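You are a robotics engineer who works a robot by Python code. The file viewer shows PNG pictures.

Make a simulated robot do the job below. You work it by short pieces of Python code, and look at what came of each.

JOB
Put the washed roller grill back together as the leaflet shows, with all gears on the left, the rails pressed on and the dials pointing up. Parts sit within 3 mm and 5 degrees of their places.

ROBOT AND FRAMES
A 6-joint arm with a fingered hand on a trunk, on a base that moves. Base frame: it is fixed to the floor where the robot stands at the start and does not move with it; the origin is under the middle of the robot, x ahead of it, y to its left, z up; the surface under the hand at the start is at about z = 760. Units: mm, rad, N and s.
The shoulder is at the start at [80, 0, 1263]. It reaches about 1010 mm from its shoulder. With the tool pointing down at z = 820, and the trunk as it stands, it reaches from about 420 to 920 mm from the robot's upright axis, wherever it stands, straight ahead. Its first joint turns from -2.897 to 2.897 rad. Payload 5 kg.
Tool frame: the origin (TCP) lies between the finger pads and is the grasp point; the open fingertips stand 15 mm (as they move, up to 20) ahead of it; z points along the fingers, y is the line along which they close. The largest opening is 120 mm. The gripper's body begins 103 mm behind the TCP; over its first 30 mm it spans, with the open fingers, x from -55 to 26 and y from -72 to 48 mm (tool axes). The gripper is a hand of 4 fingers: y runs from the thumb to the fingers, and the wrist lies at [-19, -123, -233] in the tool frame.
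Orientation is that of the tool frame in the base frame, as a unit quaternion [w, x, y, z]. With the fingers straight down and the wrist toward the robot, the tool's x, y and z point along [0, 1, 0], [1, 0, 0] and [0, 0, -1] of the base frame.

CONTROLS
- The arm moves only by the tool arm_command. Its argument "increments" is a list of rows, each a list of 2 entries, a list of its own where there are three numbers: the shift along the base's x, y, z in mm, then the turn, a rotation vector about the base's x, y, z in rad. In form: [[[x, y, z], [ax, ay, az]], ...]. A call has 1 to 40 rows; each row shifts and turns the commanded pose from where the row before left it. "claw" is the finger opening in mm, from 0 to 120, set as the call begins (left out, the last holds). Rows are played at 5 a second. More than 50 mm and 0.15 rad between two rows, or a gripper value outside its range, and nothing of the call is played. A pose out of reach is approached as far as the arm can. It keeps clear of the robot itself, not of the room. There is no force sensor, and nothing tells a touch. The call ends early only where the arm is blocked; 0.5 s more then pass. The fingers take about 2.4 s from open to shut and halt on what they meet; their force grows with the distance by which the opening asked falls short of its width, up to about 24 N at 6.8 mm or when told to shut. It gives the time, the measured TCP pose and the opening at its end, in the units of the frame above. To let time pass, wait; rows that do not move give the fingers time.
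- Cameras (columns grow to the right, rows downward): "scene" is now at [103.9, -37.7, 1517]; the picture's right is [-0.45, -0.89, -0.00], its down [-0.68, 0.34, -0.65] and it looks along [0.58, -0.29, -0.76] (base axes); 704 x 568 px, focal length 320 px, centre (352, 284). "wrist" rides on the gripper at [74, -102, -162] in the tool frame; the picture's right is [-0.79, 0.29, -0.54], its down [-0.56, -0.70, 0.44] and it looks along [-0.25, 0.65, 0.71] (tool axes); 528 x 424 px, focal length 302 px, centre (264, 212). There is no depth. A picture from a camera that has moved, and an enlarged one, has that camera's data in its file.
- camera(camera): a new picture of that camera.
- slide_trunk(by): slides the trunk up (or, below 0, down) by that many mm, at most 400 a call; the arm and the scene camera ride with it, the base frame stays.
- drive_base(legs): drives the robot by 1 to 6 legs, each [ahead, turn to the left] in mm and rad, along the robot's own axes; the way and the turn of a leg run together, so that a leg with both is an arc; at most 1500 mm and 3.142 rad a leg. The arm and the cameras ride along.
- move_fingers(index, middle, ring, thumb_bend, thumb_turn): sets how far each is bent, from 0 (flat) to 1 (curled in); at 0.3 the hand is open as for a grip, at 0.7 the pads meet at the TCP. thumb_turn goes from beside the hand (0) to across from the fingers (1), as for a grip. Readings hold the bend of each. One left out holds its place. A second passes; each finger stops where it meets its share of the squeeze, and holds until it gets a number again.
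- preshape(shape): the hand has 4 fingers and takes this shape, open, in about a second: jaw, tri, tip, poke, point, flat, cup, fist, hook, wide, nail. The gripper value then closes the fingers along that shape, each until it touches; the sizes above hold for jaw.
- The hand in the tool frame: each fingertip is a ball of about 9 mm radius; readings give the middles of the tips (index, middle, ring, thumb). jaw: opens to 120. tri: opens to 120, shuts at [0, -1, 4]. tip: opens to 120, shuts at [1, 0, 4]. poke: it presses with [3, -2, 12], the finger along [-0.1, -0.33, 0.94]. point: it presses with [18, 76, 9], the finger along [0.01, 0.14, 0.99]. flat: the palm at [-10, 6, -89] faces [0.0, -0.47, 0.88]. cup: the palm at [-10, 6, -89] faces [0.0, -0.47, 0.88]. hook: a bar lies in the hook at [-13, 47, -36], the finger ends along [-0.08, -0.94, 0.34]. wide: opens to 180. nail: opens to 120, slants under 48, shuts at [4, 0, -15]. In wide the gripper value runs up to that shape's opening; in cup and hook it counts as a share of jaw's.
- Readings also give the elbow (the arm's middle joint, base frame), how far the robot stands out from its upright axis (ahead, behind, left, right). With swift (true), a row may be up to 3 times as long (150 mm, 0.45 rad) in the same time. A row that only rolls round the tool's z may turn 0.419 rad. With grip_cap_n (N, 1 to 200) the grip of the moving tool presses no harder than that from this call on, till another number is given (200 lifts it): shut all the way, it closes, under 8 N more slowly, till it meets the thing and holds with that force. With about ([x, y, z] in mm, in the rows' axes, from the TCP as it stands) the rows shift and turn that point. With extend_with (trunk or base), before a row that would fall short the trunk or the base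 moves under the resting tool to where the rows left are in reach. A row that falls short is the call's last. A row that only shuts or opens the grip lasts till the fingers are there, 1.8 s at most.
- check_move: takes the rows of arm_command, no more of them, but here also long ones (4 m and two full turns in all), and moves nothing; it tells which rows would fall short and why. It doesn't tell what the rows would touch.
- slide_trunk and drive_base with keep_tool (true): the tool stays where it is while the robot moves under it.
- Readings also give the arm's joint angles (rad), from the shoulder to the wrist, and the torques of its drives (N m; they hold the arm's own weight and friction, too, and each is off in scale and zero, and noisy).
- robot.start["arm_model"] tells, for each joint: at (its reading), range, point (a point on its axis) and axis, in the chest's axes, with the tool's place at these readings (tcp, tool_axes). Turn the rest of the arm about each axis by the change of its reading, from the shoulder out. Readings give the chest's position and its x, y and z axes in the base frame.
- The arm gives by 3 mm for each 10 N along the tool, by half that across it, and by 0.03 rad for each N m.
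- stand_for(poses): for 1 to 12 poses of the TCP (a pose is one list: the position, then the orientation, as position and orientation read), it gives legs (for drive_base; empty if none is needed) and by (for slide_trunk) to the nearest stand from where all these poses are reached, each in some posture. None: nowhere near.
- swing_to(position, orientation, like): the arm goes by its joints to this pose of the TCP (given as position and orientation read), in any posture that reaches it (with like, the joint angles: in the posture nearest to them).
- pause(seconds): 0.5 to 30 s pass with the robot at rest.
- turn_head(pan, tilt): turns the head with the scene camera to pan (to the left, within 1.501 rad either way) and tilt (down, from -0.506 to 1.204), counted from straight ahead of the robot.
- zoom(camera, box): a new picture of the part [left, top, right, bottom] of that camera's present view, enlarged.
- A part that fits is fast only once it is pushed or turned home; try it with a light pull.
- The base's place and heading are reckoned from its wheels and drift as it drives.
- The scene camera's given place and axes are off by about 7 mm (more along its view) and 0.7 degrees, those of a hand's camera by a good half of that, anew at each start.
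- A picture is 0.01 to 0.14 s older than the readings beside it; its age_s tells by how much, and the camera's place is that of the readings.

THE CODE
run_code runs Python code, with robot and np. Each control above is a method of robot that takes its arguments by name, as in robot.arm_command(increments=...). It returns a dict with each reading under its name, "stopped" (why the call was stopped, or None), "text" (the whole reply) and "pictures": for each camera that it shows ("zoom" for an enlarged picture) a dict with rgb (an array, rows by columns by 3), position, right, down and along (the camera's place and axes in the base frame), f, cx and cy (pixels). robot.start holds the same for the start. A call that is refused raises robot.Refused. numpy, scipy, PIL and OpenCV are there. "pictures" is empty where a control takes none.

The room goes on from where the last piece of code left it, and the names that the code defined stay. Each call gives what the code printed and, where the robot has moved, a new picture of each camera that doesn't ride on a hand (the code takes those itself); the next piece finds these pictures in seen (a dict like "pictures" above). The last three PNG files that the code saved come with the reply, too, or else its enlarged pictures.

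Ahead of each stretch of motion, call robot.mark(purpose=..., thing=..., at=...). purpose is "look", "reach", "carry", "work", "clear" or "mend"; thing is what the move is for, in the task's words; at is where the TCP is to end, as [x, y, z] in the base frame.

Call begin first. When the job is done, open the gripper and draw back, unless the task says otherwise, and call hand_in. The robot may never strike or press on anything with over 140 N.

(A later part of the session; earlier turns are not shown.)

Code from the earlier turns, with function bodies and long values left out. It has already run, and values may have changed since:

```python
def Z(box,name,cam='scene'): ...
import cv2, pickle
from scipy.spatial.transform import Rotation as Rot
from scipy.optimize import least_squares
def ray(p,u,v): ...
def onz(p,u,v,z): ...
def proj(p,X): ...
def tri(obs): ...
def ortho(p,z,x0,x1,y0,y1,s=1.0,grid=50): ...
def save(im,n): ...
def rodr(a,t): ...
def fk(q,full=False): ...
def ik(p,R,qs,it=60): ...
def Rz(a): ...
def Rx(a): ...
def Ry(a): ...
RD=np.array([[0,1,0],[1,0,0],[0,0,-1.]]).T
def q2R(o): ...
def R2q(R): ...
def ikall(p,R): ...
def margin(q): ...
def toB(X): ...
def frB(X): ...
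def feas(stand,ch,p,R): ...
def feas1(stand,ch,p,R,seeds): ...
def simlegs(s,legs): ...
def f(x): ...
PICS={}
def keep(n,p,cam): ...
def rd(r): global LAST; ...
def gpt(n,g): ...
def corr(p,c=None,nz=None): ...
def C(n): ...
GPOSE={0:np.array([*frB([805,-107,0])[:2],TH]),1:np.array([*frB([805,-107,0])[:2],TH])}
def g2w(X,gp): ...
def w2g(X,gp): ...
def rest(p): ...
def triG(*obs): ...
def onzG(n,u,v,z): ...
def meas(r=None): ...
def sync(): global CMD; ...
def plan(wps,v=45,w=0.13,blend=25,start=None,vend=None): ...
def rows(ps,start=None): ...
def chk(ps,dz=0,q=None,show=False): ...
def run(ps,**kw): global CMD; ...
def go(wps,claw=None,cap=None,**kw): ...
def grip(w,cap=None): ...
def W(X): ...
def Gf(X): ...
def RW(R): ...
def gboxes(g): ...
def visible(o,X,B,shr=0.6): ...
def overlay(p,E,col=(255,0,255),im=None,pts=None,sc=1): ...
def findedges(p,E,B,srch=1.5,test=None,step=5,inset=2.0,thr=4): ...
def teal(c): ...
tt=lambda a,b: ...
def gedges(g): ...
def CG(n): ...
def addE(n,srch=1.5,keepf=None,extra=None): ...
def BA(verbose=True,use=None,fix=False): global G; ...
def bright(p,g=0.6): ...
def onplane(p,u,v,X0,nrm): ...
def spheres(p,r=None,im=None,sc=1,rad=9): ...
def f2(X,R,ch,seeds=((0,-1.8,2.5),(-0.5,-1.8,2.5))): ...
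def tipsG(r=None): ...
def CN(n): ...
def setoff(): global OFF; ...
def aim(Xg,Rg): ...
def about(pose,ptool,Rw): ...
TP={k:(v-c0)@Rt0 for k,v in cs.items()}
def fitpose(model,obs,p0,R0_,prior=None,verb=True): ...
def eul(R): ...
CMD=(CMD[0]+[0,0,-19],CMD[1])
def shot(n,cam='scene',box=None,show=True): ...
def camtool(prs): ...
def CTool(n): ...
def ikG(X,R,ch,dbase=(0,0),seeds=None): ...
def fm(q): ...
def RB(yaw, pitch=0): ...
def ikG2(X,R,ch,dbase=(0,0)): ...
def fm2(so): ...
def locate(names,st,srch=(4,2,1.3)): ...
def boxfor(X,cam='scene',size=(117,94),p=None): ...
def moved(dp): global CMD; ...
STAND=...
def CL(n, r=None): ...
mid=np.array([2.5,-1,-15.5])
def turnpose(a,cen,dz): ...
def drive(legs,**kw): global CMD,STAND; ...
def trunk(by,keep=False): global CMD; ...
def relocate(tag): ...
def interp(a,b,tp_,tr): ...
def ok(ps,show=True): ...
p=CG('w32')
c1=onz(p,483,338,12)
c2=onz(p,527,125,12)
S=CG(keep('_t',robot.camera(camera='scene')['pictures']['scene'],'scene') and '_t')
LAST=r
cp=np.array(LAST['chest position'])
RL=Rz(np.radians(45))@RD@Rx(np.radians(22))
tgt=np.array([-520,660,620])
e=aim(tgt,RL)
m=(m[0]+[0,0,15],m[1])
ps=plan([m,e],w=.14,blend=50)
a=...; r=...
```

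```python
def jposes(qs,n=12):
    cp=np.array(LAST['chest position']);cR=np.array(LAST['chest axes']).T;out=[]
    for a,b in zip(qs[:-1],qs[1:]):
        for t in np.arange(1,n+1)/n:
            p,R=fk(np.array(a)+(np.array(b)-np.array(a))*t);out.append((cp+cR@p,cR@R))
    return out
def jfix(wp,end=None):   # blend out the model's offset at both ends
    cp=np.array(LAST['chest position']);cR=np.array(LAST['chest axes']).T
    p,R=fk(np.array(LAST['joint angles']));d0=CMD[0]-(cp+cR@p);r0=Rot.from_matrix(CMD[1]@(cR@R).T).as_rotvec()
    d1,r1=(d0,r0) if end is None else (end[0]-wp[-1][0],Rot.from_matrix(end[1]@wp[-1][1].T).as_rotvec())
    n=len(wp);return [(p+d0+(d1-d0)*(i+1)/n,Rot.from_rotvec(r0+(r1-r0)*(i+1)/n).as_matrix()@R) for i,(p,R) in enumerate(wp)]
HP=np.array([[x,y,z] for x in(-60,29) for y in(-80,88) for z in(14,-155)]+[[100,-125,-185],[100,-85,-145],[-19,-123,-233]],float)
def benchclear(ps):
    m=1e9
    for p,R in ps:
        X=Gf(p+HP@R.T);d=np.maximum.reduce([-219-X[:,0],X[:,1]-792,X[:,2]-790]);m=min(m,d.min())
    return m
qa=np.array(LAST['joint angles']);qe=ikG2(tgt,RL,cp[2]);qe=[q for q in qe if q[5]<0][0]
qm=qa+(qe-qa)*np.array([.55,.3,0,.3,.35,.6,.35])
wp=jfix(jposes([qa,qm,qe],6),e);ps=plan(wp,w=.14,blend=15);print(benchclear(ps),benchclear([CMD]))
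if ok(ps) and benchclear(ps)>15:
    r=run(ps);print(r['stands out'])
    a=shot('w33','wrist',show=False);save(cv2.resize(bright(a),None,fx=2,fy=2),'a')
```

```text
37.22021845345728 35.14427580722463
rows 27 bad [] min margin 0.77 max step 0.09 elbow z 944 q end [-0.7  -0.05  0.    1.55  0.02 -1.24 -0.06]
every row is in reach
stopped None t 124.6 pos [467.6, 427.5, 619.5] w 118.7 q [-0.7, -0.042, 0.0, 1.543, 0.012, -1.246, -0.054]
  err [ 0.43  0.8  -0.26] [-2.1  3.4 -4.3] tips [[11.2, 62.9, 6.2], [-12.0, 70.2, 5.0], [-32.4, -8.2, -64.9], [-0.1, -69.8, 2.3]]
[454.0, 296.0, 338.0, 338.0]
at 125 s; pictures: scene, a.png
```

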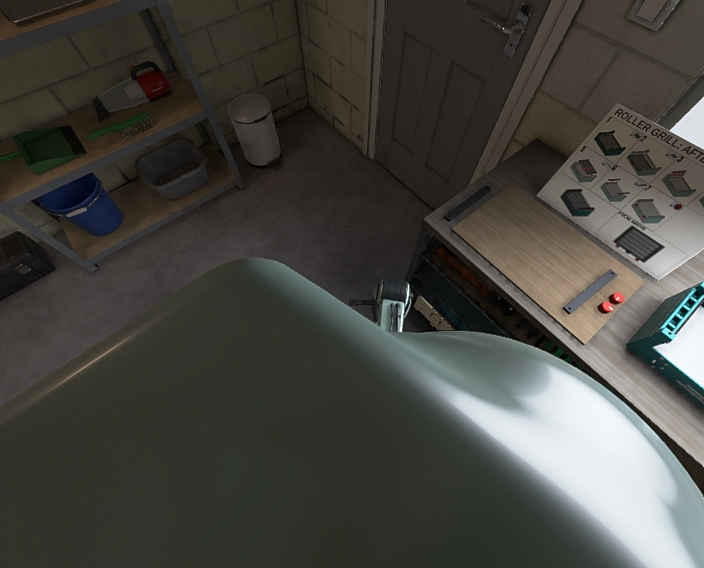

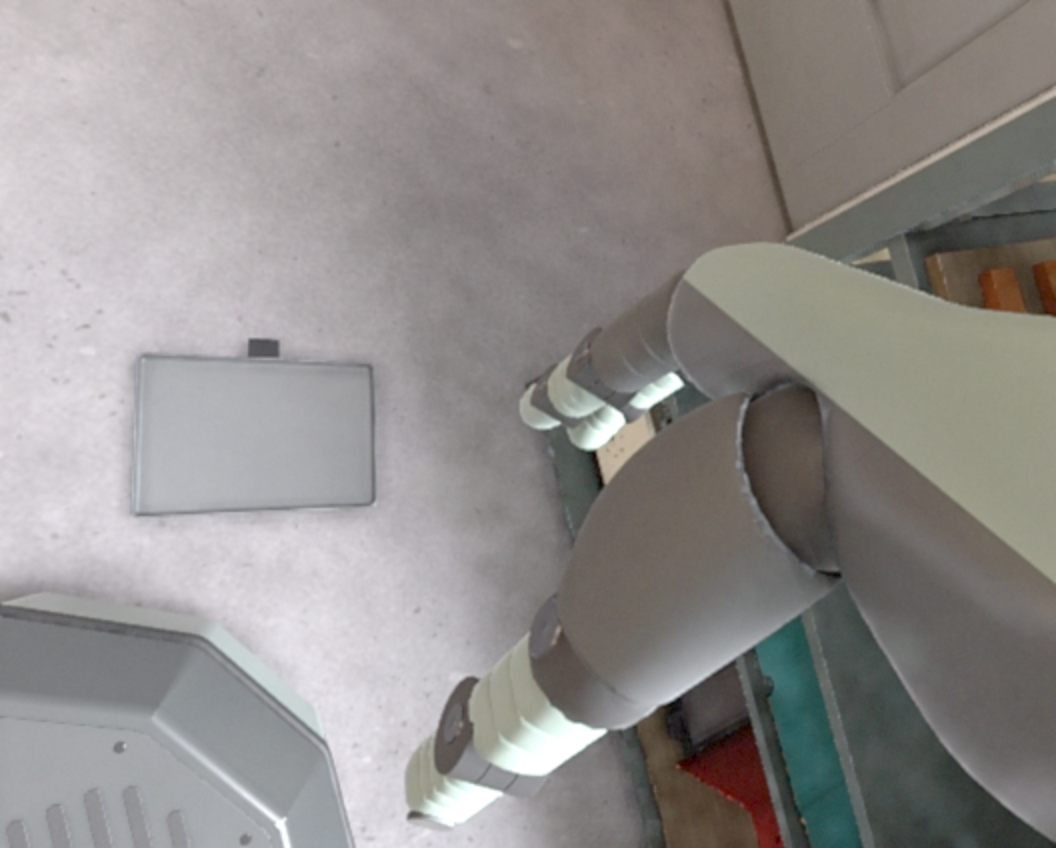

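```python
a=shot('w33a','wrist',[55,150,205,270],False);save(cv2.resize(bright(a),None,fx=2,fy=2),'a')
p=CG('w33');pts={k:onz(p,u/2,v/2,12) for k,(u,v) in dict(BL=(141,354),BR=(371,366),FR=(373,503),FL=(135,514),hBL=(249,339),hBR=(279,340)).items()};print(pts)
cen=np.mean([pts[k] for k in('BL','BR','FL','FR')],0);d=(pts['BL']+pts['BR']-pts['FL']-pts['FR'])/2;aF=np.arctan2(d[1],d[0]);print(cen,np.degrees(aF),np.linalg.norm(d),np.linalg.norm(pts['BL']-pts['BR']))
rb=np.array(LAST['robot x, y, heading']);print('robot',Gf([rb[0],rb[1],0]),np.degrees(rb[2]-GPOSE[STAND][2]))
print('base outline',[(Rz(-rb[2])@(W(onz(p,u/2,v/2,z))-[rb[0],rb[1],0])).round(0) for u,v,z in[(40,592,60),(208,618,60),(318,715,60),(195,635,200),(327,745,200),(355,845,200)]])
HF=cen+Rz(aF)@[109,1,0];HF[2]=12.5;print(HF)
def RS(a,hand,phi):   # side pinch: a = handle direction, hand=+1: tool y = y_T ; phi outward lean
    xT=np.array([np.cos(a),np.sin(a),0]);zT=np.array([0,0,1.]);y=hand*np.cross(zT,xT);z=-zT*np.cos(phi)-xT*np.sin(phi);return np.array([np.cross(y,z),y,z]).T
for ch in(725,780,840):
  for hand in(1,-1):
    print(ch,hand,[fm2([q for q in ikG2(HF-RS(aF,hand,np.radians(ph))@mid,RS(aF,hand,np.radians(ph)),ch) if q[5]<0]) for ph in(-12,0,15)])
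print(LAST['trunk travel left (down, up)'])
```

```text
{'BL': array([-686.17,  908.92,   12.  ]), 'BR': array([-432.95,  854.74,   12.  ]), 'FR': array([-469.19,  679.05,   12.  ]), 'FL': array([-722.91,  730.46,   12.  ]), 'hBL': array([-570.92,  910.83,   12.  ]), 'hBR': array([-537.34,  904.88,   12.  ])}
[-577.8   793.29   12.  ] 78.35504944549811 180.7966698042449 258.95308820587036
robot [-869.96  388.11    0.  ] 1.8004834915038221
base outline [array([ 74., 283.,  60.]), array([207., 209.,  60.]), array([287.,  70.,  60.]), array([209., 214., 200.]), array([288.,  84., 200.]), array([290.,  -8., 200.])]
[-556.78  900.25   12.5 ]
725 1 ['---', '---', '---']
725 -1 ['0.82(0.3 -0.7 -1.2 1.9)', '0.70(0.5 -0.7 -1.3 1.8)', '---']
780 1 ['---', '---', '---']
780 -1 ['0.57(0.4 -0.8 -1.0 2.1)', '---', '---']
840 1 ['---', '---', '---']
840 -1 ['---', '---', '---']
[-631.0, 209.0]
at 125 s; pictures: a.png
```

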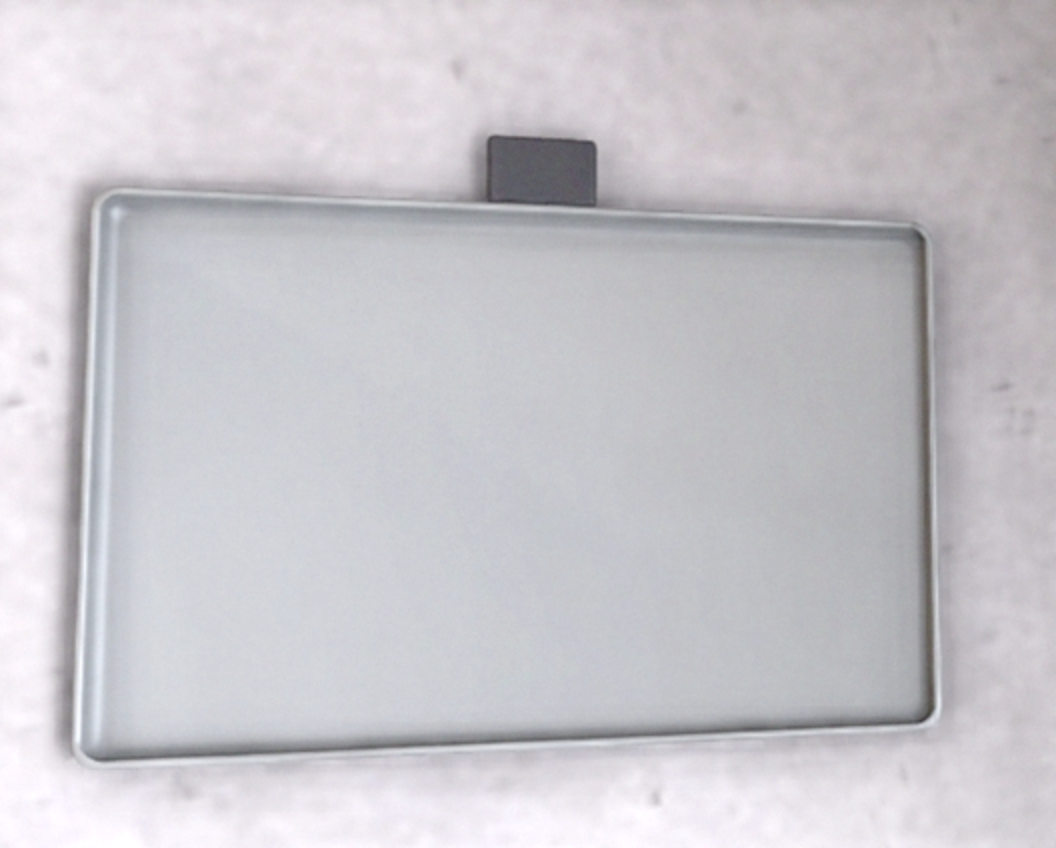

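```python
p=CG('w33a');pts={k:onz(p,u/2,v/2,12) for k,(u,v) in dict(BL=(101,194),BR=(926,228),FR=(934,721),FL=(79,759),hBL=(490,137),hBR=(595,142)).items()}
print([round(np.linalg.norm(pts[a]-pts[b]),1) for a,b in(('BL','BR'),('FL','FR'),('BL','FL'),('BR','FR'),('hBL','hBR'))])
for n in('w28f','w15'):
    save(cv2.resize(bright(PICS[n]),None,fx=2,fy=2),n)
p=CG('w15');print('cabinet foot',[onz(p,u/2,v/2,0).round(0) for u,v in[(592,68),(812,247)]])
p=CG('w28f');print('stool',[onz(p,u,v,0).round(0) for u,v in[(368,360),(395,350),(455,335),(470,370),(400,310)]])
print('robot',Gf([rb[0],rb[1],0]),' start was',w2g([0,0,0],GPOSE[0]))
```

```text
[np.float64(263.9), np.float64(264.1), np.float64(182.4), np.float64(183.7), np.float64(33.9)]
cabinet foot [array([-2625.,   799.,     0.]), array([-2634.,  2142.,     0.])]
stool [array([-1580.,  -412.,     0.]), array([-1852.,  -670.,     0.]), array([-2910., -1592.,     0.]), array([-3201., -1431.,     0.]), array([-1883., -1017.,     0.])]
robot [-869.96  388.11    0.  ]  start was [-810.63  103.08    0.  ]
at 125 s; pictures: w28f.png, w15.png
```

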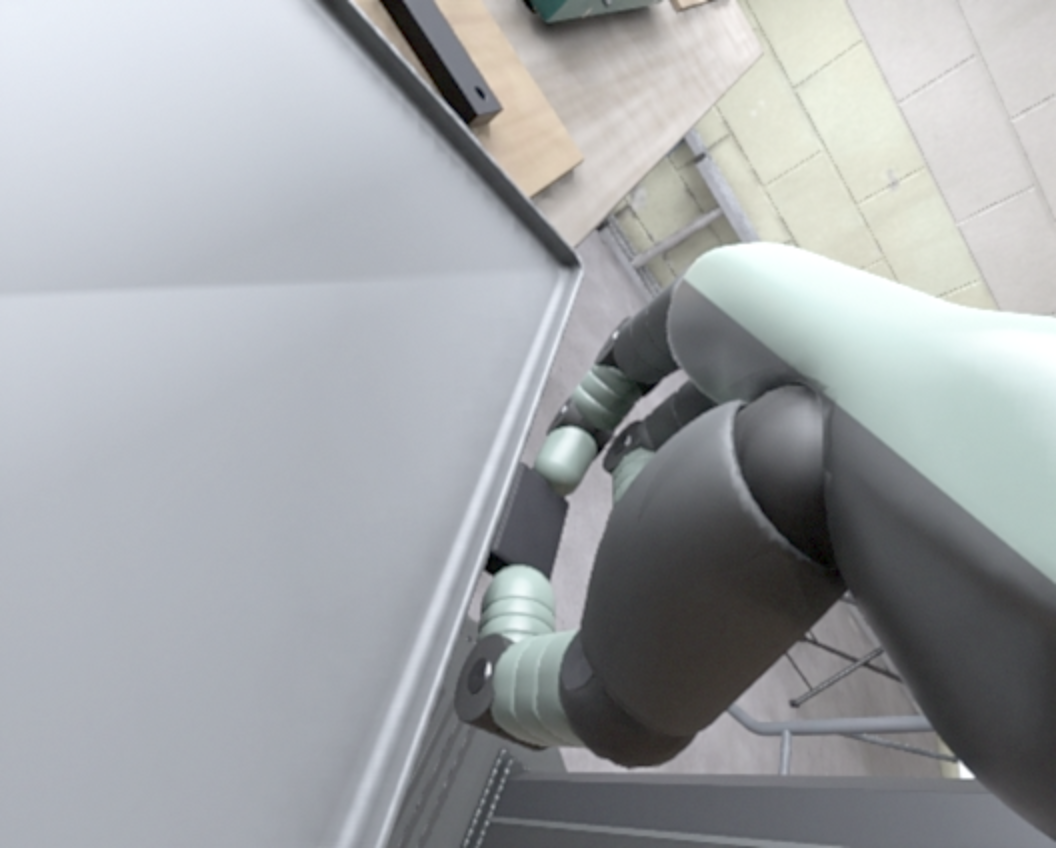

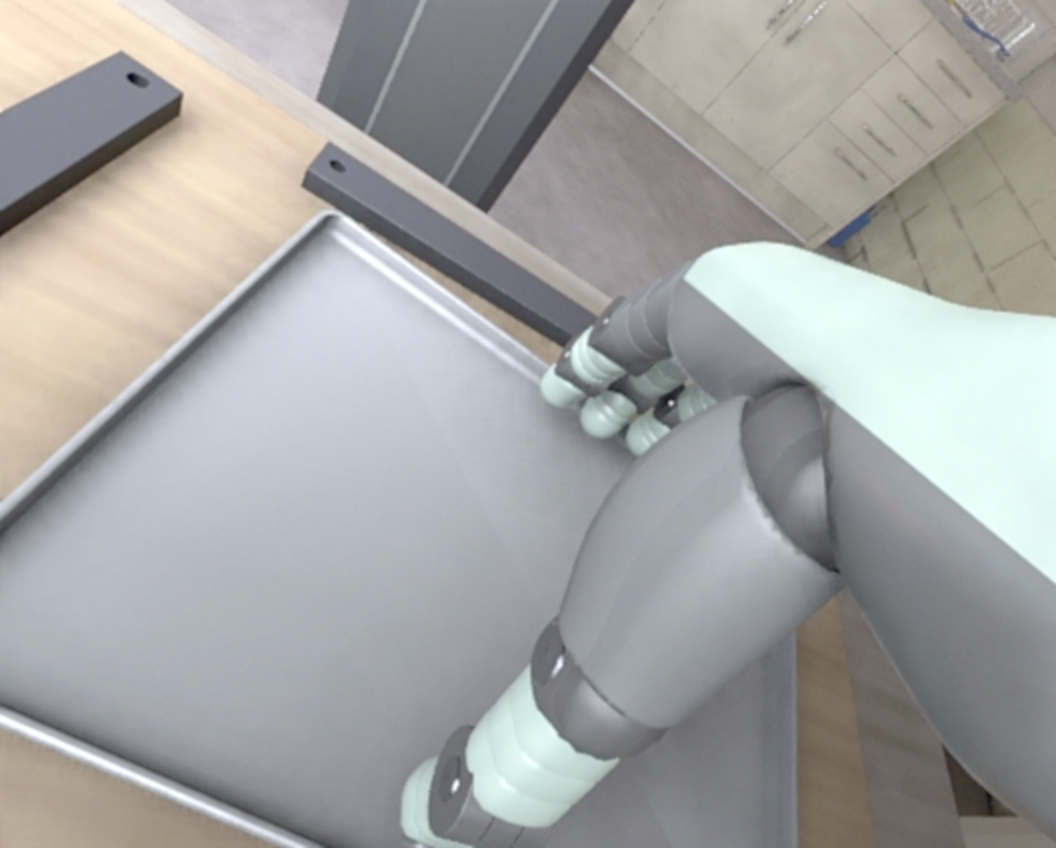

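```python
cen=np.mean([pts[k] for k in('BL','BR','FL','FR')],0);d=(pts['BL']+pts['BR']-pts['FL']-pts['FR'])/2;aF=np.arctan2(d[1],d[0])
HF=(pts['hBL']+pts['hBR'])/2-Rz(aF)@[10.5,0,0];HF[2]=12.5;print(HF,np.degrees(aF))
RF=RS(aF,-1,0)@Rx(np.radians(-1.5));setoff()
DZ=620
robot.mark(purpose='mend',thing='tray',at=W(HF-RF@mid).tolist())
ps=plan([aim(HF-RF@mid+[0,0,DZ+62],RF)],w=.14)
if ok(ps):
    r=run(ps);r=robot.preshape(shape='nail');LAST=r
    r=trunk(-400)
    if not r['stopped']:
        r=trunk(-(DZ-400));print(Gf(meas()[0]));print(tipsG())
    a=shot('w34','wrist',show=False);save(spheres(CN('w34'),im=cv2.resize(bright(a),None,fx=2,fy=2),sc=2),'a')
```

```text
[-556.03  897.91   12.5 ] 78.36473441644861
rows 10 bad [] min margin 0.54 max step 0.24 elbow z 944 q end [-1.34  0.38  0.    1.07 -0.68 -1.47  1.65]
every row is in reach
stopped None t 127.1 pos [512.5, 659.3, 679.1] w 118.7 q [-1.339, 0.38, 0.0, 1.066, -0.679, -1.471, 1.648]
  err [-2.05  0.55 -0.19] [ 0.2  1.  -0.1] tips [[11.2, 62.9, 6.2], [-12.0, 70.2, 5.0], [-32.4, -8.2, -64.9], [-0.1, -69.8, 2.3]]
stopped None t 133.2 pos [513.8, 660.5, 280.3] w 117.1 q [-1.337, 0.384, 0.0, 1.058, -0.677, -1.464, 1.649]
off [-0.75  1.75  1.01] [42.7, 292.9, 954.3]
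stopped None t 136.4 pos [514.3, 659.8, 59.3] w 117.1 q [-1.339, 0.382, 0.0, 1.058, -0.677, -1.464, 1.651]
off [-0.25  1.05  0.01] [42.1, 293.8, 735.4]
[-555.88  895.19   59.3 ]
[[-490.47  881.71   56.78]
 [-563.3   884.61  113.84]
 [-571.98  865.1   123.84]
 [-624.24  908.88   55.24]]
at 136 s; pictures: scene, a.png
```

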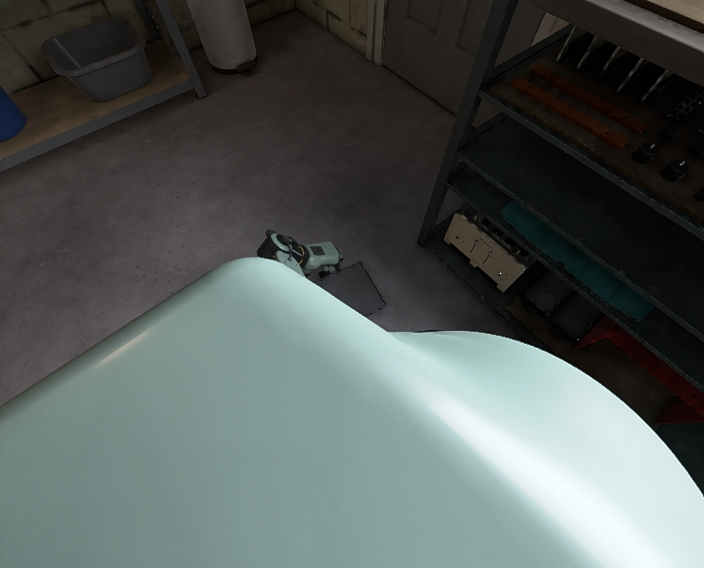

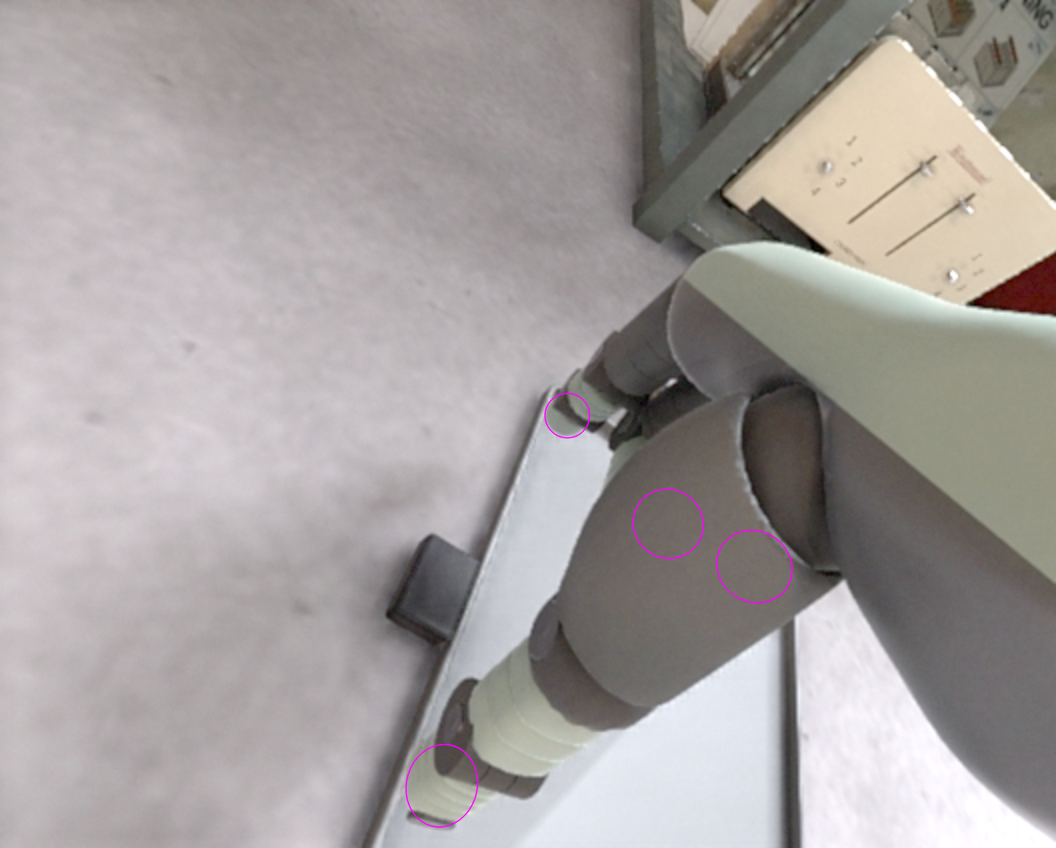

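```python
a=shot('w34a','wrist',[175,255,265,330],False);b=shot('w34b','wrist',[240,170,310,230],False);save(np.hstack([bright(a),bright(b)]),'a')
c=shot('s34',box=[290,230,400,320],show=False);save(bright(c),'b')
```

```text
at 136 s; pictures: a.png, b.png
```

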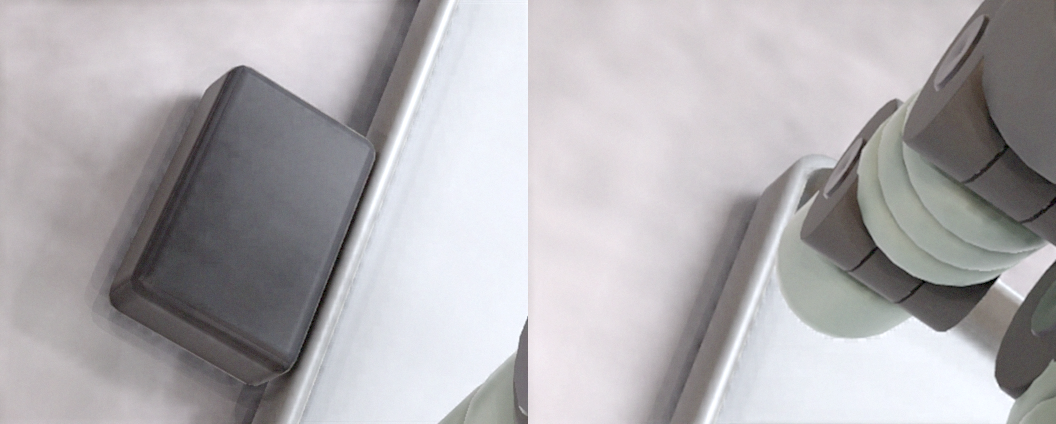

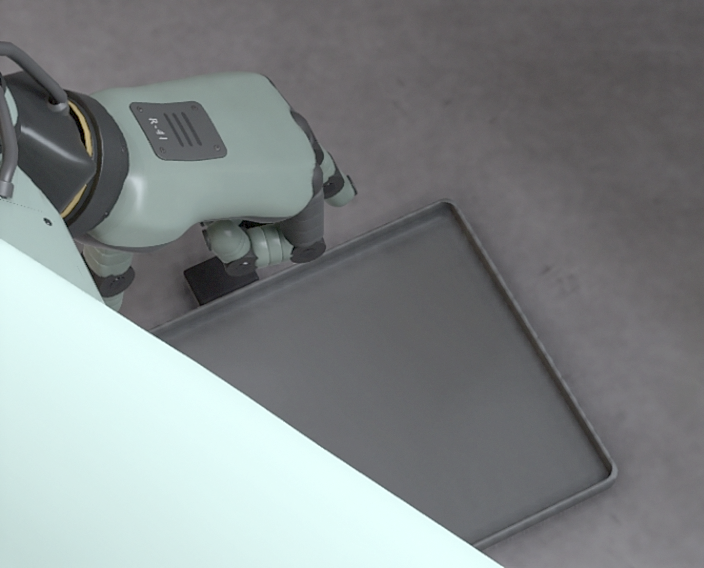

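```python
def fitposeC(model,obs,p0,R0_,prior=None,cam=None):
    cams={n:(CL(n) if PICS[n]['cam']=='wrist' else CG(n)) for n in obs}
    def res(x,rep=False):
        R=Rot.from_rotvec(x[3:]).as_matrix()@R0_;o=[]
        for n,d in obs.items():
            X=np.array([model[k] for k in d])@R.T+p0+x[:3];e=proj(cams[n],X)-np.array(list(d.values()))-.5
            mm=np.linalg.norm(X-cams[n]['position'],axis=1)/cams[n]['f'];o.append((e/np.sqrt(1+(.5/mm)**2)[:,None]).ravel())
            if rep: print('  ',n,np.round(e*mm[:,None],1).tolist())
        if prior is not None:o.append(x/prior)
        return np.concatenate(o)
    r=least_squares(res,np.zeros(6));x=r.x;res(x,True);print('   sd',np.sqrt(np.diag(np.linalg.inv(r.jac.T@r.jac)))*[1,1,1,57,57,57])
    return p0+x[:3],Rot.from_rotvec(x[3:]).as_matrix()@R0_
pr=np.array([20,20,20,.004,.004,.2]);c_=np.array([cen[0],cen[1],12.])
for obs in({'w34a':dict(hBR=(244,66),hBL=(130,280)),'w34b':dict(BR=(284,161))},{'s34':dict(BR=(447,203),FR=(613,475),hBL=(184,270))},{'w34a':dict(hBR=(244,66),hBL=(130,280)),'w34b':dict(BR=(284,161)),'s34':dict(BR=(447,203),FR=(613,475),hBL=(184,270))}):
    tpF,tRF=fitposeC(TP,obs,c_,Rz(aF),pr);print(tpF,eul(tRF),tpF+tRF@[109.5,1,0])
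HF=tpF+tRF@[109.5,1,0];aF=np.radians(eul(tRF)[2]);RF=RS(aF,-1,0)@Rx(np.radians(-1.5))
ps=plan([aim(HF-RF@mid+[0,0,24],RF)],v=5)
if ok(ps):
    r=run(ps,claw=45.);print(tipsG())
    a=shot('w35','wrist',[170,200,340,345],False);save(cv2.resize(bright(a),None,fx=2,fy=2),'a')
```

```text
w34a [[-1.2, -0.1], [0.9, 0.0]]
   w34b [[0.3, 0.0]]
   sd [1.02 0.75 1.6  0.23 0.23 0.26]
[-576.76  796.65    7.39] [ 0.03 -0.01 77.76] [-554.53  903.87    7.42]
   s34 [[1.3, -0.6], [-0.6, -0.3], [-0.6, 0.8]]
   sd [1.27 1.46 3.65 0.23 0.22 0.23]
[-572.95  800.28    1.19] [ 0.09 -0.03 77.7 ] [-550.6   907.48    1.24]
   w34a [[-1.2, -0.5], [1.0, -0.4]]
   w34b [[0.1, -0.7]]
   s34 [[0.7, -0.0], [0.1, 0.9], [-2.1, 2.2]]
   sd [0.42 0.32 0.77 0.21 0.2  0.16]
[-576.14  796.75    7.97] [ 0.08  0.09 77.93] [-554.21  904.04    7.8 ]
rows 11 bad [] min margin 0.55 max step 0.03 elbow z 373 q end [-1.33  0.47  0.    0.78 -0.7  -1.32  1.78]
every row is in reach
stopped None t 138.9 pos [518.4, 663.4, 17.2] w 44.5 q [-1.335, 0.456, 0.0, 0.815, -0.696, -1.337, 1.765]
  err [-0.63 -0.21  0.88] [ 0.9 -2.5  1.1] tips [[2.7, 31.2, -14.3], [-12.2, -3.7, -55.7], [-32.9, -8.1, -66.0], [1.6, -31.7, -16.7]]
[[-522.64  896.2    32.45]
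 [-561.11  889.09   72.74]
 [-570.03  869.81   82.87]
 [-584.44  908.22   32.93]]
at 139 s; pictures: scene, a.png
```

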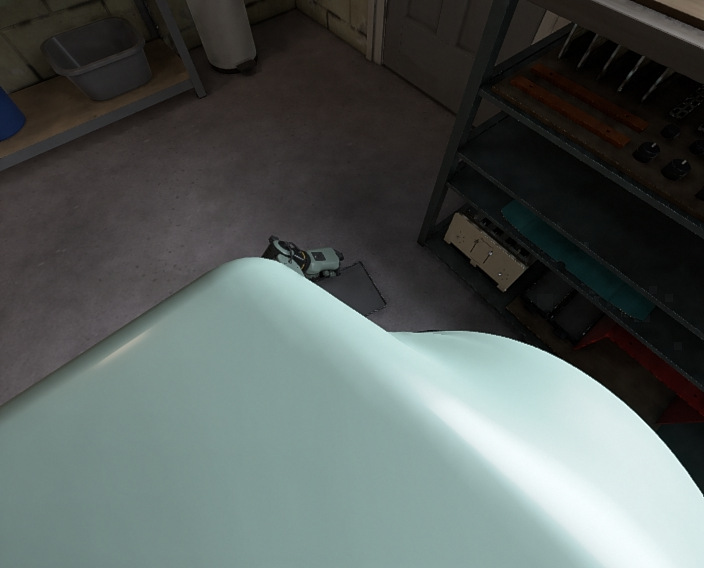

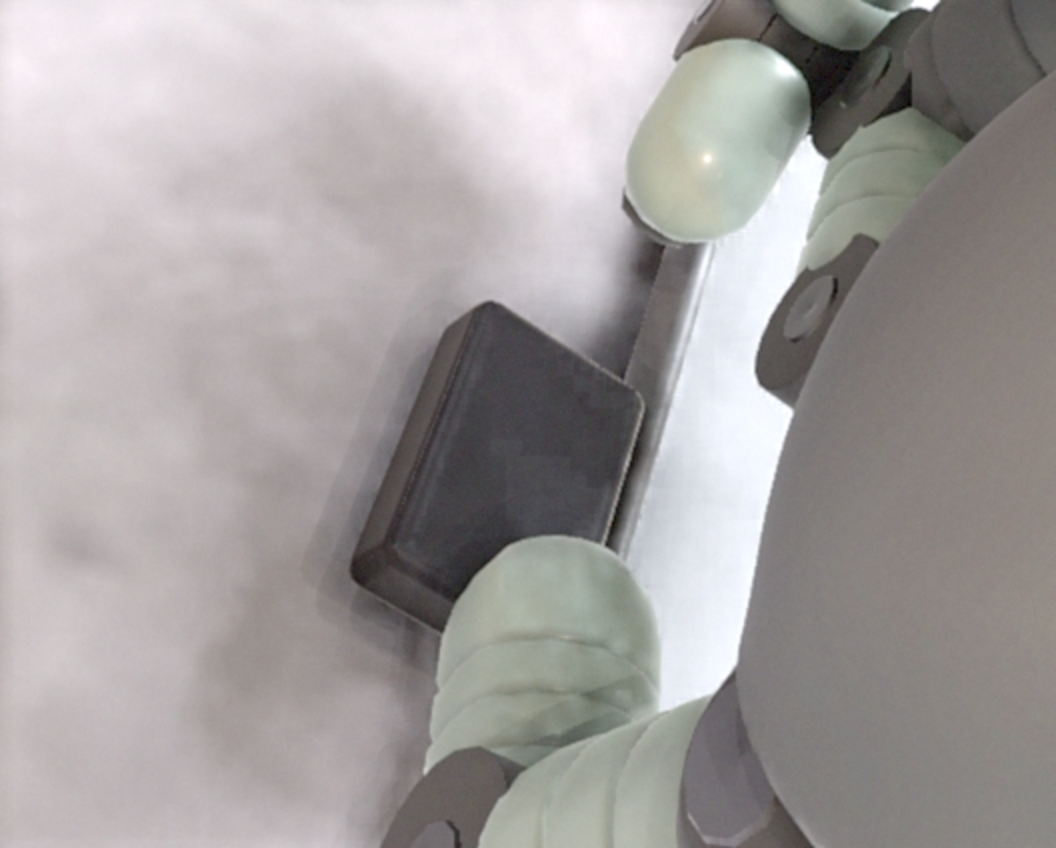

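```python
setoff()
tpF,tRF=fitposeC(TP,{'w35':dict(hBR=(244.5,151),hBL=(197,272))},tpF,tRF,np.array([20,20,2,.002,.002,.005]));print(tpF,eul(tRF))
print((onz(CL('w35'),321,200,tpF[2])-tpF)@tRF,(onz(CL('w35'),356,125,tpF[2])-tpF)@tRF)
HF=tpF+tRF@[106.8,1,0];HF[2]=9;print(HF)
r=go([aim(HF-RF@mid,RF)],v=8);print(tipsG(),r['joint torques'])
r=run([CMD]*5,claw=0.,grip_cap_n=200);print(tipsG(),r['joint torques'])
a=shot('w36','wrist',[170,200,340,345],False);save(cv2.resize(bright(a),None,fx=2,fy=2),'a')
```

```text
w35 [[-0.3, -0.2], [0.3, 0.2]]
   sd [1.19 0.98 1.81 0.11 0.11 0.28]
[-575.36  794.86    7.79] [ 0.08  0.09 77.87]
[ 95.89 -15.77   0.17] [ 92.32 -42.91   0.21]
[-553.9   899.49    9.  ]
rows 6 bad [] min margin 0.63 max step 0.04 elbow z 385 q end [-1.33  0.5   0.    0.66 -0.71 -1.26  1.83]
stopped None t 140.4 pos [517.8, 660.9, -5.1] w 44.8 q [-1.333, 0.508, 0.0, 0.654, -0.709, -1.26, 1.836]
  err [-0.33  0.4   2.25] [-3.2  2.8 -5.1] tips [[3.1, 32.1, -15.1], [-11.8, -5.5, -55.2], [-32.9, -8.1, -66.0], [3.2, -32.8, -17.4]]
[[-521.3   893.72   10.74]
 [-562.1   887.71   50.03]
 [-569.42  867.78   60.89]
 [-584.7   907.8    11.49]] [-0.82, 16.89, -1.61, 7.16, -0.84, -0.61, -0.16]
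stopped None t 141.9 pos [517.0, 661.0, -5.4] w 28.9 q [-1.335, 0.504, 0.0, 0.658, -0.71, -1.262, 1.838]
  err [-1.13  0.5   1.95] [-2.3  1.1 -0.6] tips [[4.3, 22.0, -15.0], [-12.3, -4.2, -60.8], [-33.0, -7.7, -71.3], [4.0, -27.4, -17.3]]
[[-531.71  896.96   10.12]
 [-561.88  886.7    55.33]
 [-569.91  867.3    65.84]
 [-580.1   907.09   11.19]] [0.03, 16.63, -1.04, 6.86, -1.15, -0.57, -0.03]
at 142 s; pictures: scene, a.png
```

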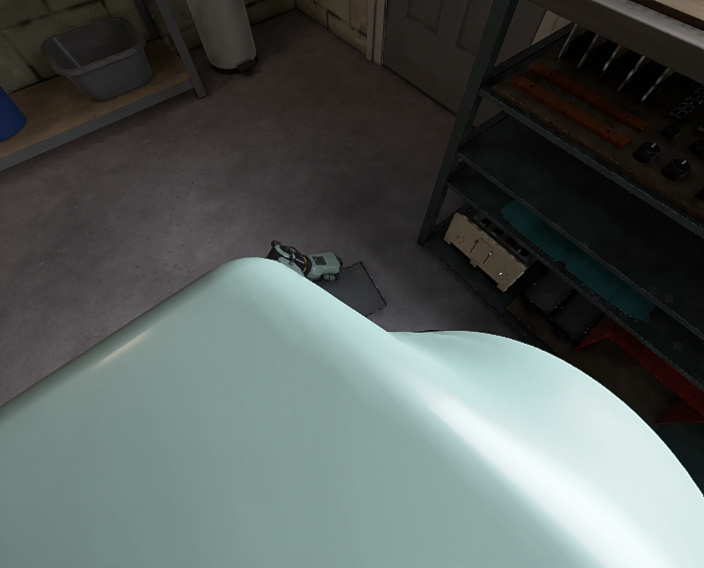

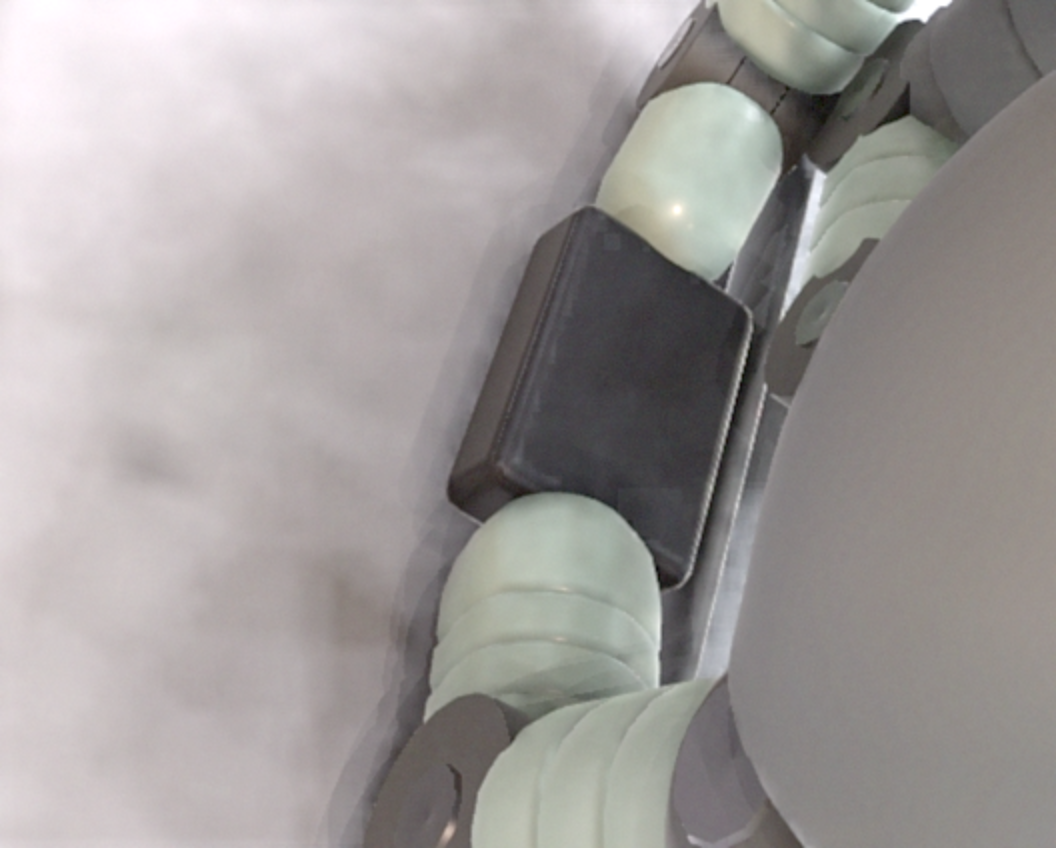

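```python
setoff();P0,Rg0=Gf(meas()[0]),Rz(-GPOSE[STAND][2])@meas()[1]
PINT=np.array([4.2,-2.7,-16.]);pin0=P0+Rg0@PINT;xT=np.array([np.cos(aF),np.sin(aF),0]);yT=np.cross([0,0,1.],xT)
def hp(pin,R): return aim(pin-R@PINT,R)
wp=[]
for h in(15,40,70,100,130,160,185,200,225):
    th=np.arcsin(min(1,h/201.5));R=rodr(-yT,min(np.radians(55),0.72*th))@Rg0
    wp.append(hp(pin0+[0,0,h]-xT*25*(1-np.cos(th)),R))
print((rodr(-yT,.5)@xT))
ps=plan(wp,v=14,w=0.08,blend=10)
if ok(ps):
    r=run(ps);print(tipsG(),r['joint torques'])
    a=shot('w37','wrist',[170,200,340,345],False);b=shot('w37f','wrist',show=False);save(np.hstack([bright(a),bright(b)]),'a')
    c=shot('s37',box=[240,190,420,335],show=False);save(bright(c),'b')
```

```text
[0.18 0.86 0.48]
rows 19 bad [] min margin 0.69 max step 0.13 elbow z 323 q end [-1.33 -0.11  0.    1.84 -0.85 -0.97  2.14]
would fall short: row 3, 4, 5, 6, 7, 8, 9, 10, 11, 12, 13, 14, 15, 16, 17 (row 3: the arm would meet the robot's body; short by 4.0 mm and 0.017 rad; the last pose is in reach with the trunk moved by 50.0 mm; with extend_with the robot looks for a place from which the rows are in reach)
at 142 s; pictures: scene
```

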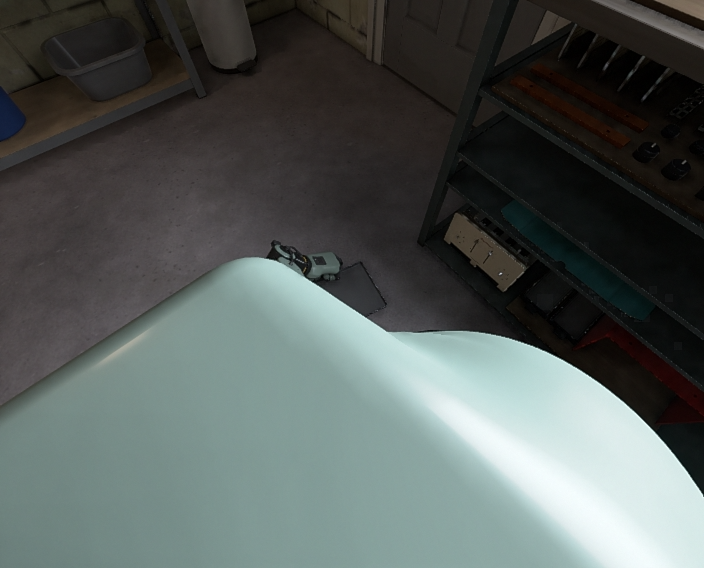

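```python
r=trunk(100);print(tipsG())
a=shot('w37','wrist',[170,200,340,345],False)
wp=[]
for h in(120,140,160,175,188,197,202,225):
    th=np.arcsin(min(1,h/201.5));R=rodr(-yT,min(np.radians(55),th-np.radians(30)))@Rg0
    wp.append(hp(pin0+[0,0,h]+xT*25*(h-100)/125,R))
ps=plan(wp,v=14,w=0.08,blend=10)
if ok(ps):
    r=run(ps);print(tipsG(),r['joint torques'])
b=shot('w38','wrist',[170,200,340,345],False);save(np.hstack([bright(a),bright(b)]),'a')
c=shot('s38',box=[240,190,420,335],show=False);save(bright(c),'b');b=shot('w38f','wrist',show=False);save(bright(b),'c')
```

```text
stopped None t 143.7 pos [517.6, 662.6, 92.8] w 9.2 q [-1.333, 0.504, 0.0, 0.66, -0.71, -1.262, 1.834]
off [-0.53  2.1   0.15] [43.1, 293.6, 830.7]
[[-547.16  904.06  110.01]
 [-561.81  890.24  154.52]
 [-568.4   868.49  164.88]
 [-566.83  905.55  111.64]]
rows 16 bad [] min margin 0.49 max step 0.13 elbow z 425 q end [-1.33  0.03  0.    1.4  -1.05 -0.8   2.45]
every row is in reach
stopped None t 147.6 pos [539.9, 694.2, 223.9] w 0.1 q [-1.332, 0.038, 0.0, 1.396, -1.042, -0.805, 2.443]
  err [1.1  1.6  1.17] [-2.3  0.7  0.9] tips [[6.2, 5.5, -14.0], [-10.8, -1.4, -69.0], [-32.6, -6.0, -77.5], [2.7, -8.6, -16.2]]
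[[-540.34  927.44  237.11]
 [-559.79  875.79  254.87]
 [-568.56  857.8   241.92]
 [-554.92  926.95  235.34]] [-0.93, 11.49, -1.1, 9.57, -1.41, 0.67, -0.1]
at 148 s; pictures: scene, a.png, b.png, c.png
```

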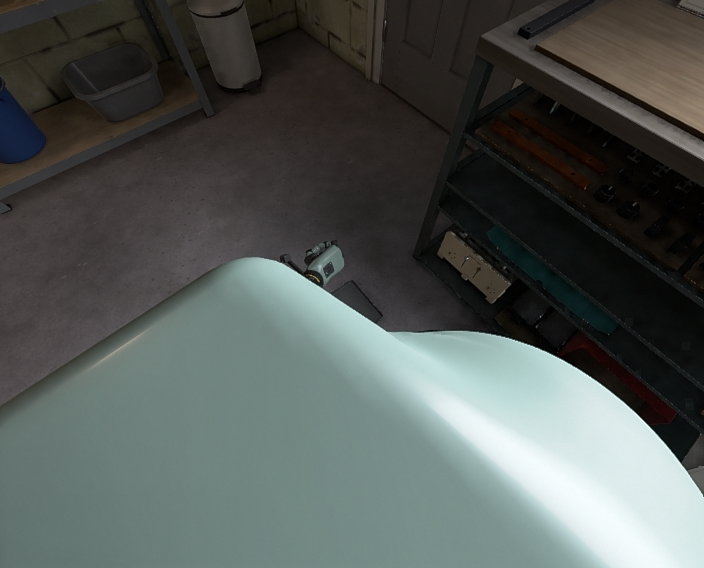

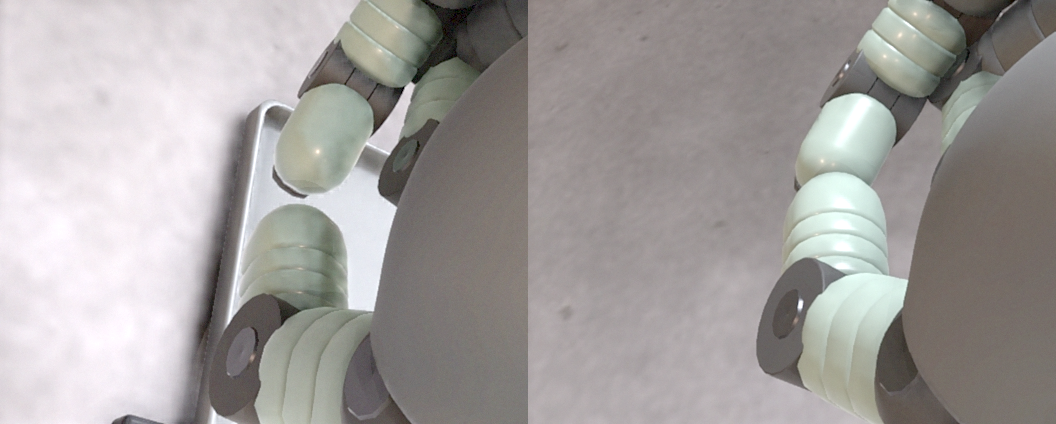

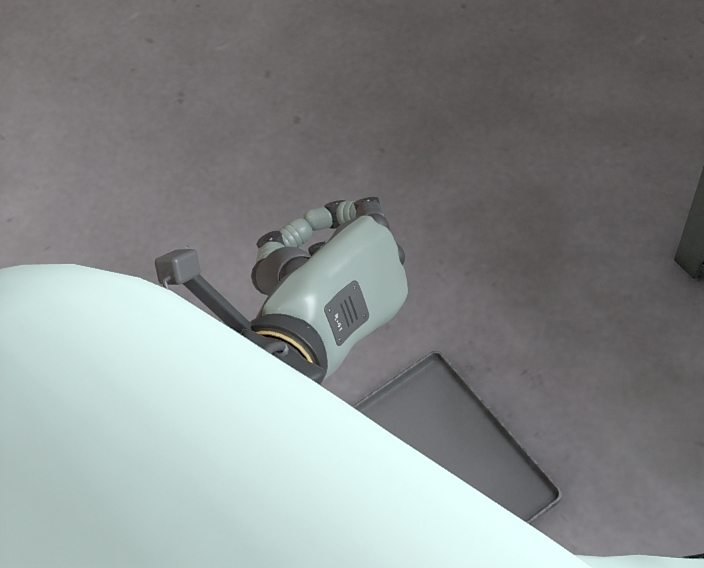

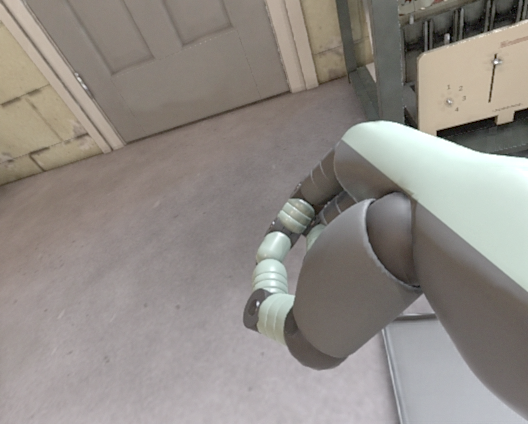

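```python
tpF2,tRF2=fitposeC(TP,{'s38':dict(BR=(436,353),FR=(559,494)),'w37':dict(BR=(268,107))},tpF,tRF,np.array([50,50,1,.002,.002,.3]));print(tpF2,eul(tRF2))
cp=np.array(LAST['chest position']);cR=np.array(LAST['chest axes']).T
aF=np.radians(eul(tRF2)[2]);HF=tpF2+tRF2@[107,1,0];print(HF)
def handR(a,ang,hand=-1):   # tray direction a, hand turned up with the tray by ang
    yT=np.array([-np.sin(a),np.cos(a),0]);return rodr(-yT,ang)@RS(a,hand,0)@Rx(np.radians(-1.5))
def sim(pin,a,ang,ch,q):
    R=handR(np.radians(a),np.radians(ang));X=np.array(pin)-R@PINT
    q2,e=ik(cR.T@(W(X)-[cp[0],cp[1],ch]),cR.T@RW(R),q);pts=fk(q2,True)[2]
    return q2,'%s m%.2f elb z%.0f r%.0f wr z%.0f r%.0f q5 %.1f q6 %.1f q7 %.1f'%('ok ' if e<1e-3 else 'BAD',margin(q2),pts[3][2]+ch,np.hypot(*pts[3][:2]),pts[5][2]+ch,np.hypot(*pts[5][:2]),q2[4],q2[5],q2[6])
a0=np.degrees(aF)
for name,yawf in(('radial',0),('turn',45)):
  for ch in(745,790,835):
    q=np.array([-1.33,.5,0,.66,-.71,-1.26,1.83]);print(name,ch)
    for th in(0,10,20,35,50,70,90):
        t=np.radians(th);pin=HF*[1,1,0]+[0,0,11+201.5*np.sin(t)];q,s=sim(pin,a0+yawf*th/90,th*80/90,ch,q);print('   ',th,s)
```

```text
s38 [[-1.8, 0.8], [1.3, 1.7]]
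   w37 [[-0.3, -0.8]]
   sd [0.69 0.99 0.77 0.11 0.11 0.39]
[-600.39  771.54    8.18] [ 0.07  0.1  89.31]
[-600.09  878.54    7.99]
radial 745
    0 ok  m0.76 elb z368 r190 wr z225 r490 q5 -0.7 q6 -1.2 q7 1.7
    10 ok  m0.78 elb z351 r147 wr z254 r459 q5 -0.7 q6 -1.2 q7 1.7
    20 ok  m0.83 elb z342 r116 wr z276 r429 q5 -0.7 q6 -1.2 q7 1.7
    35 ok  m0.96 elb z337 r88 wr z298 r388 q5 -0.7 q6 -1.0 q7 1.8
    50 ok  m0.86 elb z336 r78 wr z302 r355 q5 -0.7 q6 -0.9 q7 1.9
    70 ok  m0.65 elb z338 r81 wr z279 r325 q5 -1.0 q6 -0.6 q7 2.4
    90 BAD m0.00 elb z338 r80 wr z226 r311 q5 -1.7 q6 -0.5 q7 3.0
radial 790
    0 ok  m0.59 elb z432 r225 wr z225 r490 q5 -0.8 q6 -1.1 q7 1.8
    10 ok  m0.90 elb z402 r164 wr z254 r459 q5 -0.7 q6 -1.1 q7 1.8
    20 ok  m0.94 elb z390 r126 wr z276 r429 q5 -0.7 q6 -1.1 q7 1.8
    35 ok  m1.07 elb z382 r92 wr z298 r388 q5 -0.7 q6 -0.9 q7 1.9
    50 ok  m0.93 elb z381 r79 wr z302 r355 q5 -0.8 q6 -0.8 q7 2.1
    70 ok  m0.43 elb z382 r78 wr z279 r325 q5 -1.2 q6 -0.5 q7 2.6
    90 BAD m0.00 elb z382 r77 wr z227 r310 q5 -2.0 q6 -0.5 q7 3.0
radial 835
    0 BAD m0.00 elb z532 r298 wr z242 r477 q5 -0.9 q6 -0.8 q7 2.1
    10 BAD m0.00 elb z1095 r327 wr z1263 r620 q5 -1.0 q6 -1.6 q7 3.0
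    20 BAD m0.00 elb z1095 r321 wr z1263 r614 q5 -1.1 q6 -1.7 q7 3.0
    35 BAD m0.00 elb z1095 r317 wr z1263 r610 q5 -1.1 q6 -1.7 q7 3.0
    50 BAD m0.00 elb z1095 r316 wr z1263 r609 q5 -1.1 q6 -1.6 q7 3.0
    70 BAD m0.00 elb z1095 r315 wr z1263 r608 q5 -1.1 q6 -1.5 q7 3.0
    90 BAD m0.00 elb z1095 r315 wr z1263 r608 q5 -1.2 q6 -1.3 q7 3.0
turn 745
    0 ok  m0.76 elb z368 r190 wr z225 r490 q5 -0.7 q6 -1.2 q7 1.7
    10 ok  m0.84 elb z348 r139 wr z254 r450 q5 -0.7 q6 -1.2 q7 1.6
    20 ok  m0.96 elb z340 r106 wr z276 r416 q5 -0.6 q6 -1.0 q7 1.5
    35 ok  m0.91 elb z336 r81 wr z298 r379 q5 -0.4 q6 -0.8 q7 1.3
    50 ok  m0.84 elb z337 r72 wr z302 r364 q5 0.1 q6 -0.6 q7 0.9
    70 ok  m0.92 elb z336 r71 wr z279 r378 q5 1.0 q6 -0.6 q7 0.2
    90 ok  m1.13 elb z337 r102 wr z226 r414 q5 1.6 q6 -0.9 q7 -0.3
turn 790
    0 ok  m0.59 elb z432 r225 wr z225 r490 q5 -0.8 q6 -1.1 q7 1.8
    10 ok  m0.96 elb z398 r154 wr z254 r450 q5 -0.7 q6 -1.0 q7 1.7
    20 ok  m1.08 elb z386 r115 wr z276 r416 q5 -0.7 q6 -0.9 q7 1.6
    35 ok  m1.06 elb z381 r85 wr z298 r379 q5 -0.4 q6 -0.7 q7 1.4
    50 ok  m0.99 elb z381 r74 wr z302 r364 q5 0.1 q6 -0.5 q7 0.9
    70 ok  m1.04 elb z381 r77 wr z279 r378 q5 1.2 q6 -0.5 q7 -0.1
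    90 ok  m1.12 elb z384 r120 wr z226 r414 q5 1.7 q6 -0.9 q7 -0.5
turn 835
    0 BAD m0.00 elb z532 r298 wr z242 r477 q5 -0.9 q6 -0.8 q7 2.1
    10 BAD m0.00 elb z1095 r327 wr z1263 r620 q5 -1.1 q6 -1.7 q7 3.0
    20 BAD m0.00 elb z1095 r322 wr z1263 r615 q5 -1.2 q6 -1.8 q7 3.0
    35 BAD m0.00 elb z1095 r319 wr z1263 r612 q5 -1.2 q6 -1.9 q7 3.0
    50 BAD m0.00 elb z1095 r318 wr z1263 r610 q5 -1.3 q6 -1.9 q7 3.0
    70 BAD m0.00 elb z1095 r317 wr z1263 r610 q5 -1.4 q6 -1.9 q7 3.0
    90 BAD m0.00 elb z1095 r317 wr z1263 r610 q5 -1.4 q6 -1.9 q7 3.0
at 148 s; pictures: none, as the robot has not moved
```

```python
robot.mark(purpose='mend',thing='tray',at=W(HF*[1,1,0]+[0,0,-5]).tolist())
r=trunk(-42)
RF=handR(aF,0);HF[2]=10
ps=plan([aim(HF-RF@mid+[0,0,70],RF),aim(HF-RF@mid+[0,0,24],RF)],v=30,w=.12)
if ok(ps):
    r=run(ps,claw=45.);print(tipsG())
    a=shot('w39','wrist',[170,200,340,345],False);b=shot('w39f','wrist',show=False);save(np.hstack([bright(a),bright(b)]),'a')
    c=shot('s39',box=[270,225,387,320],show=False);save(bright(c),'b')
```

```text
stopped None t 148.7 pos [540.1, 694.1, 183.6] w 0.1 q [-1.332, 0.038, 0.0, 1.391, -1.047, -0.801, 2.45]
off [1.3  1.5  2.87] [43.1, 293.0, 791.3]
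rows 12 bad [] min margin 0.60 max step 0.14 elbow z 386 q end [-1.41  0.35  0.    0.79 -0.74 -1.16  1.76]
every row is in reach
stopped None t 151.6 pos [465.6, 653.6, 17.7] w 45.0 q [-1.407, 0.347, 0.0, 0.799, -0.737, -1.171, 1.754]
  err [-0.59 -1.5   2.04] [-4.2  2.8  0. ] tips [[2.8, 31.5, -15.2], [-11.9, -4.3, -54.5], [-32.6, -8.1, -66.3], [2.1, -33.1, -15.9]]
[[-568.3   874.99   33.67]
 [-605.26  860.87   72.11]
 [-609.62  840.26   83.86]
 [-632.9   875.13   32.76]]
at 152 s; pictures: scene, a.png, b.png
```

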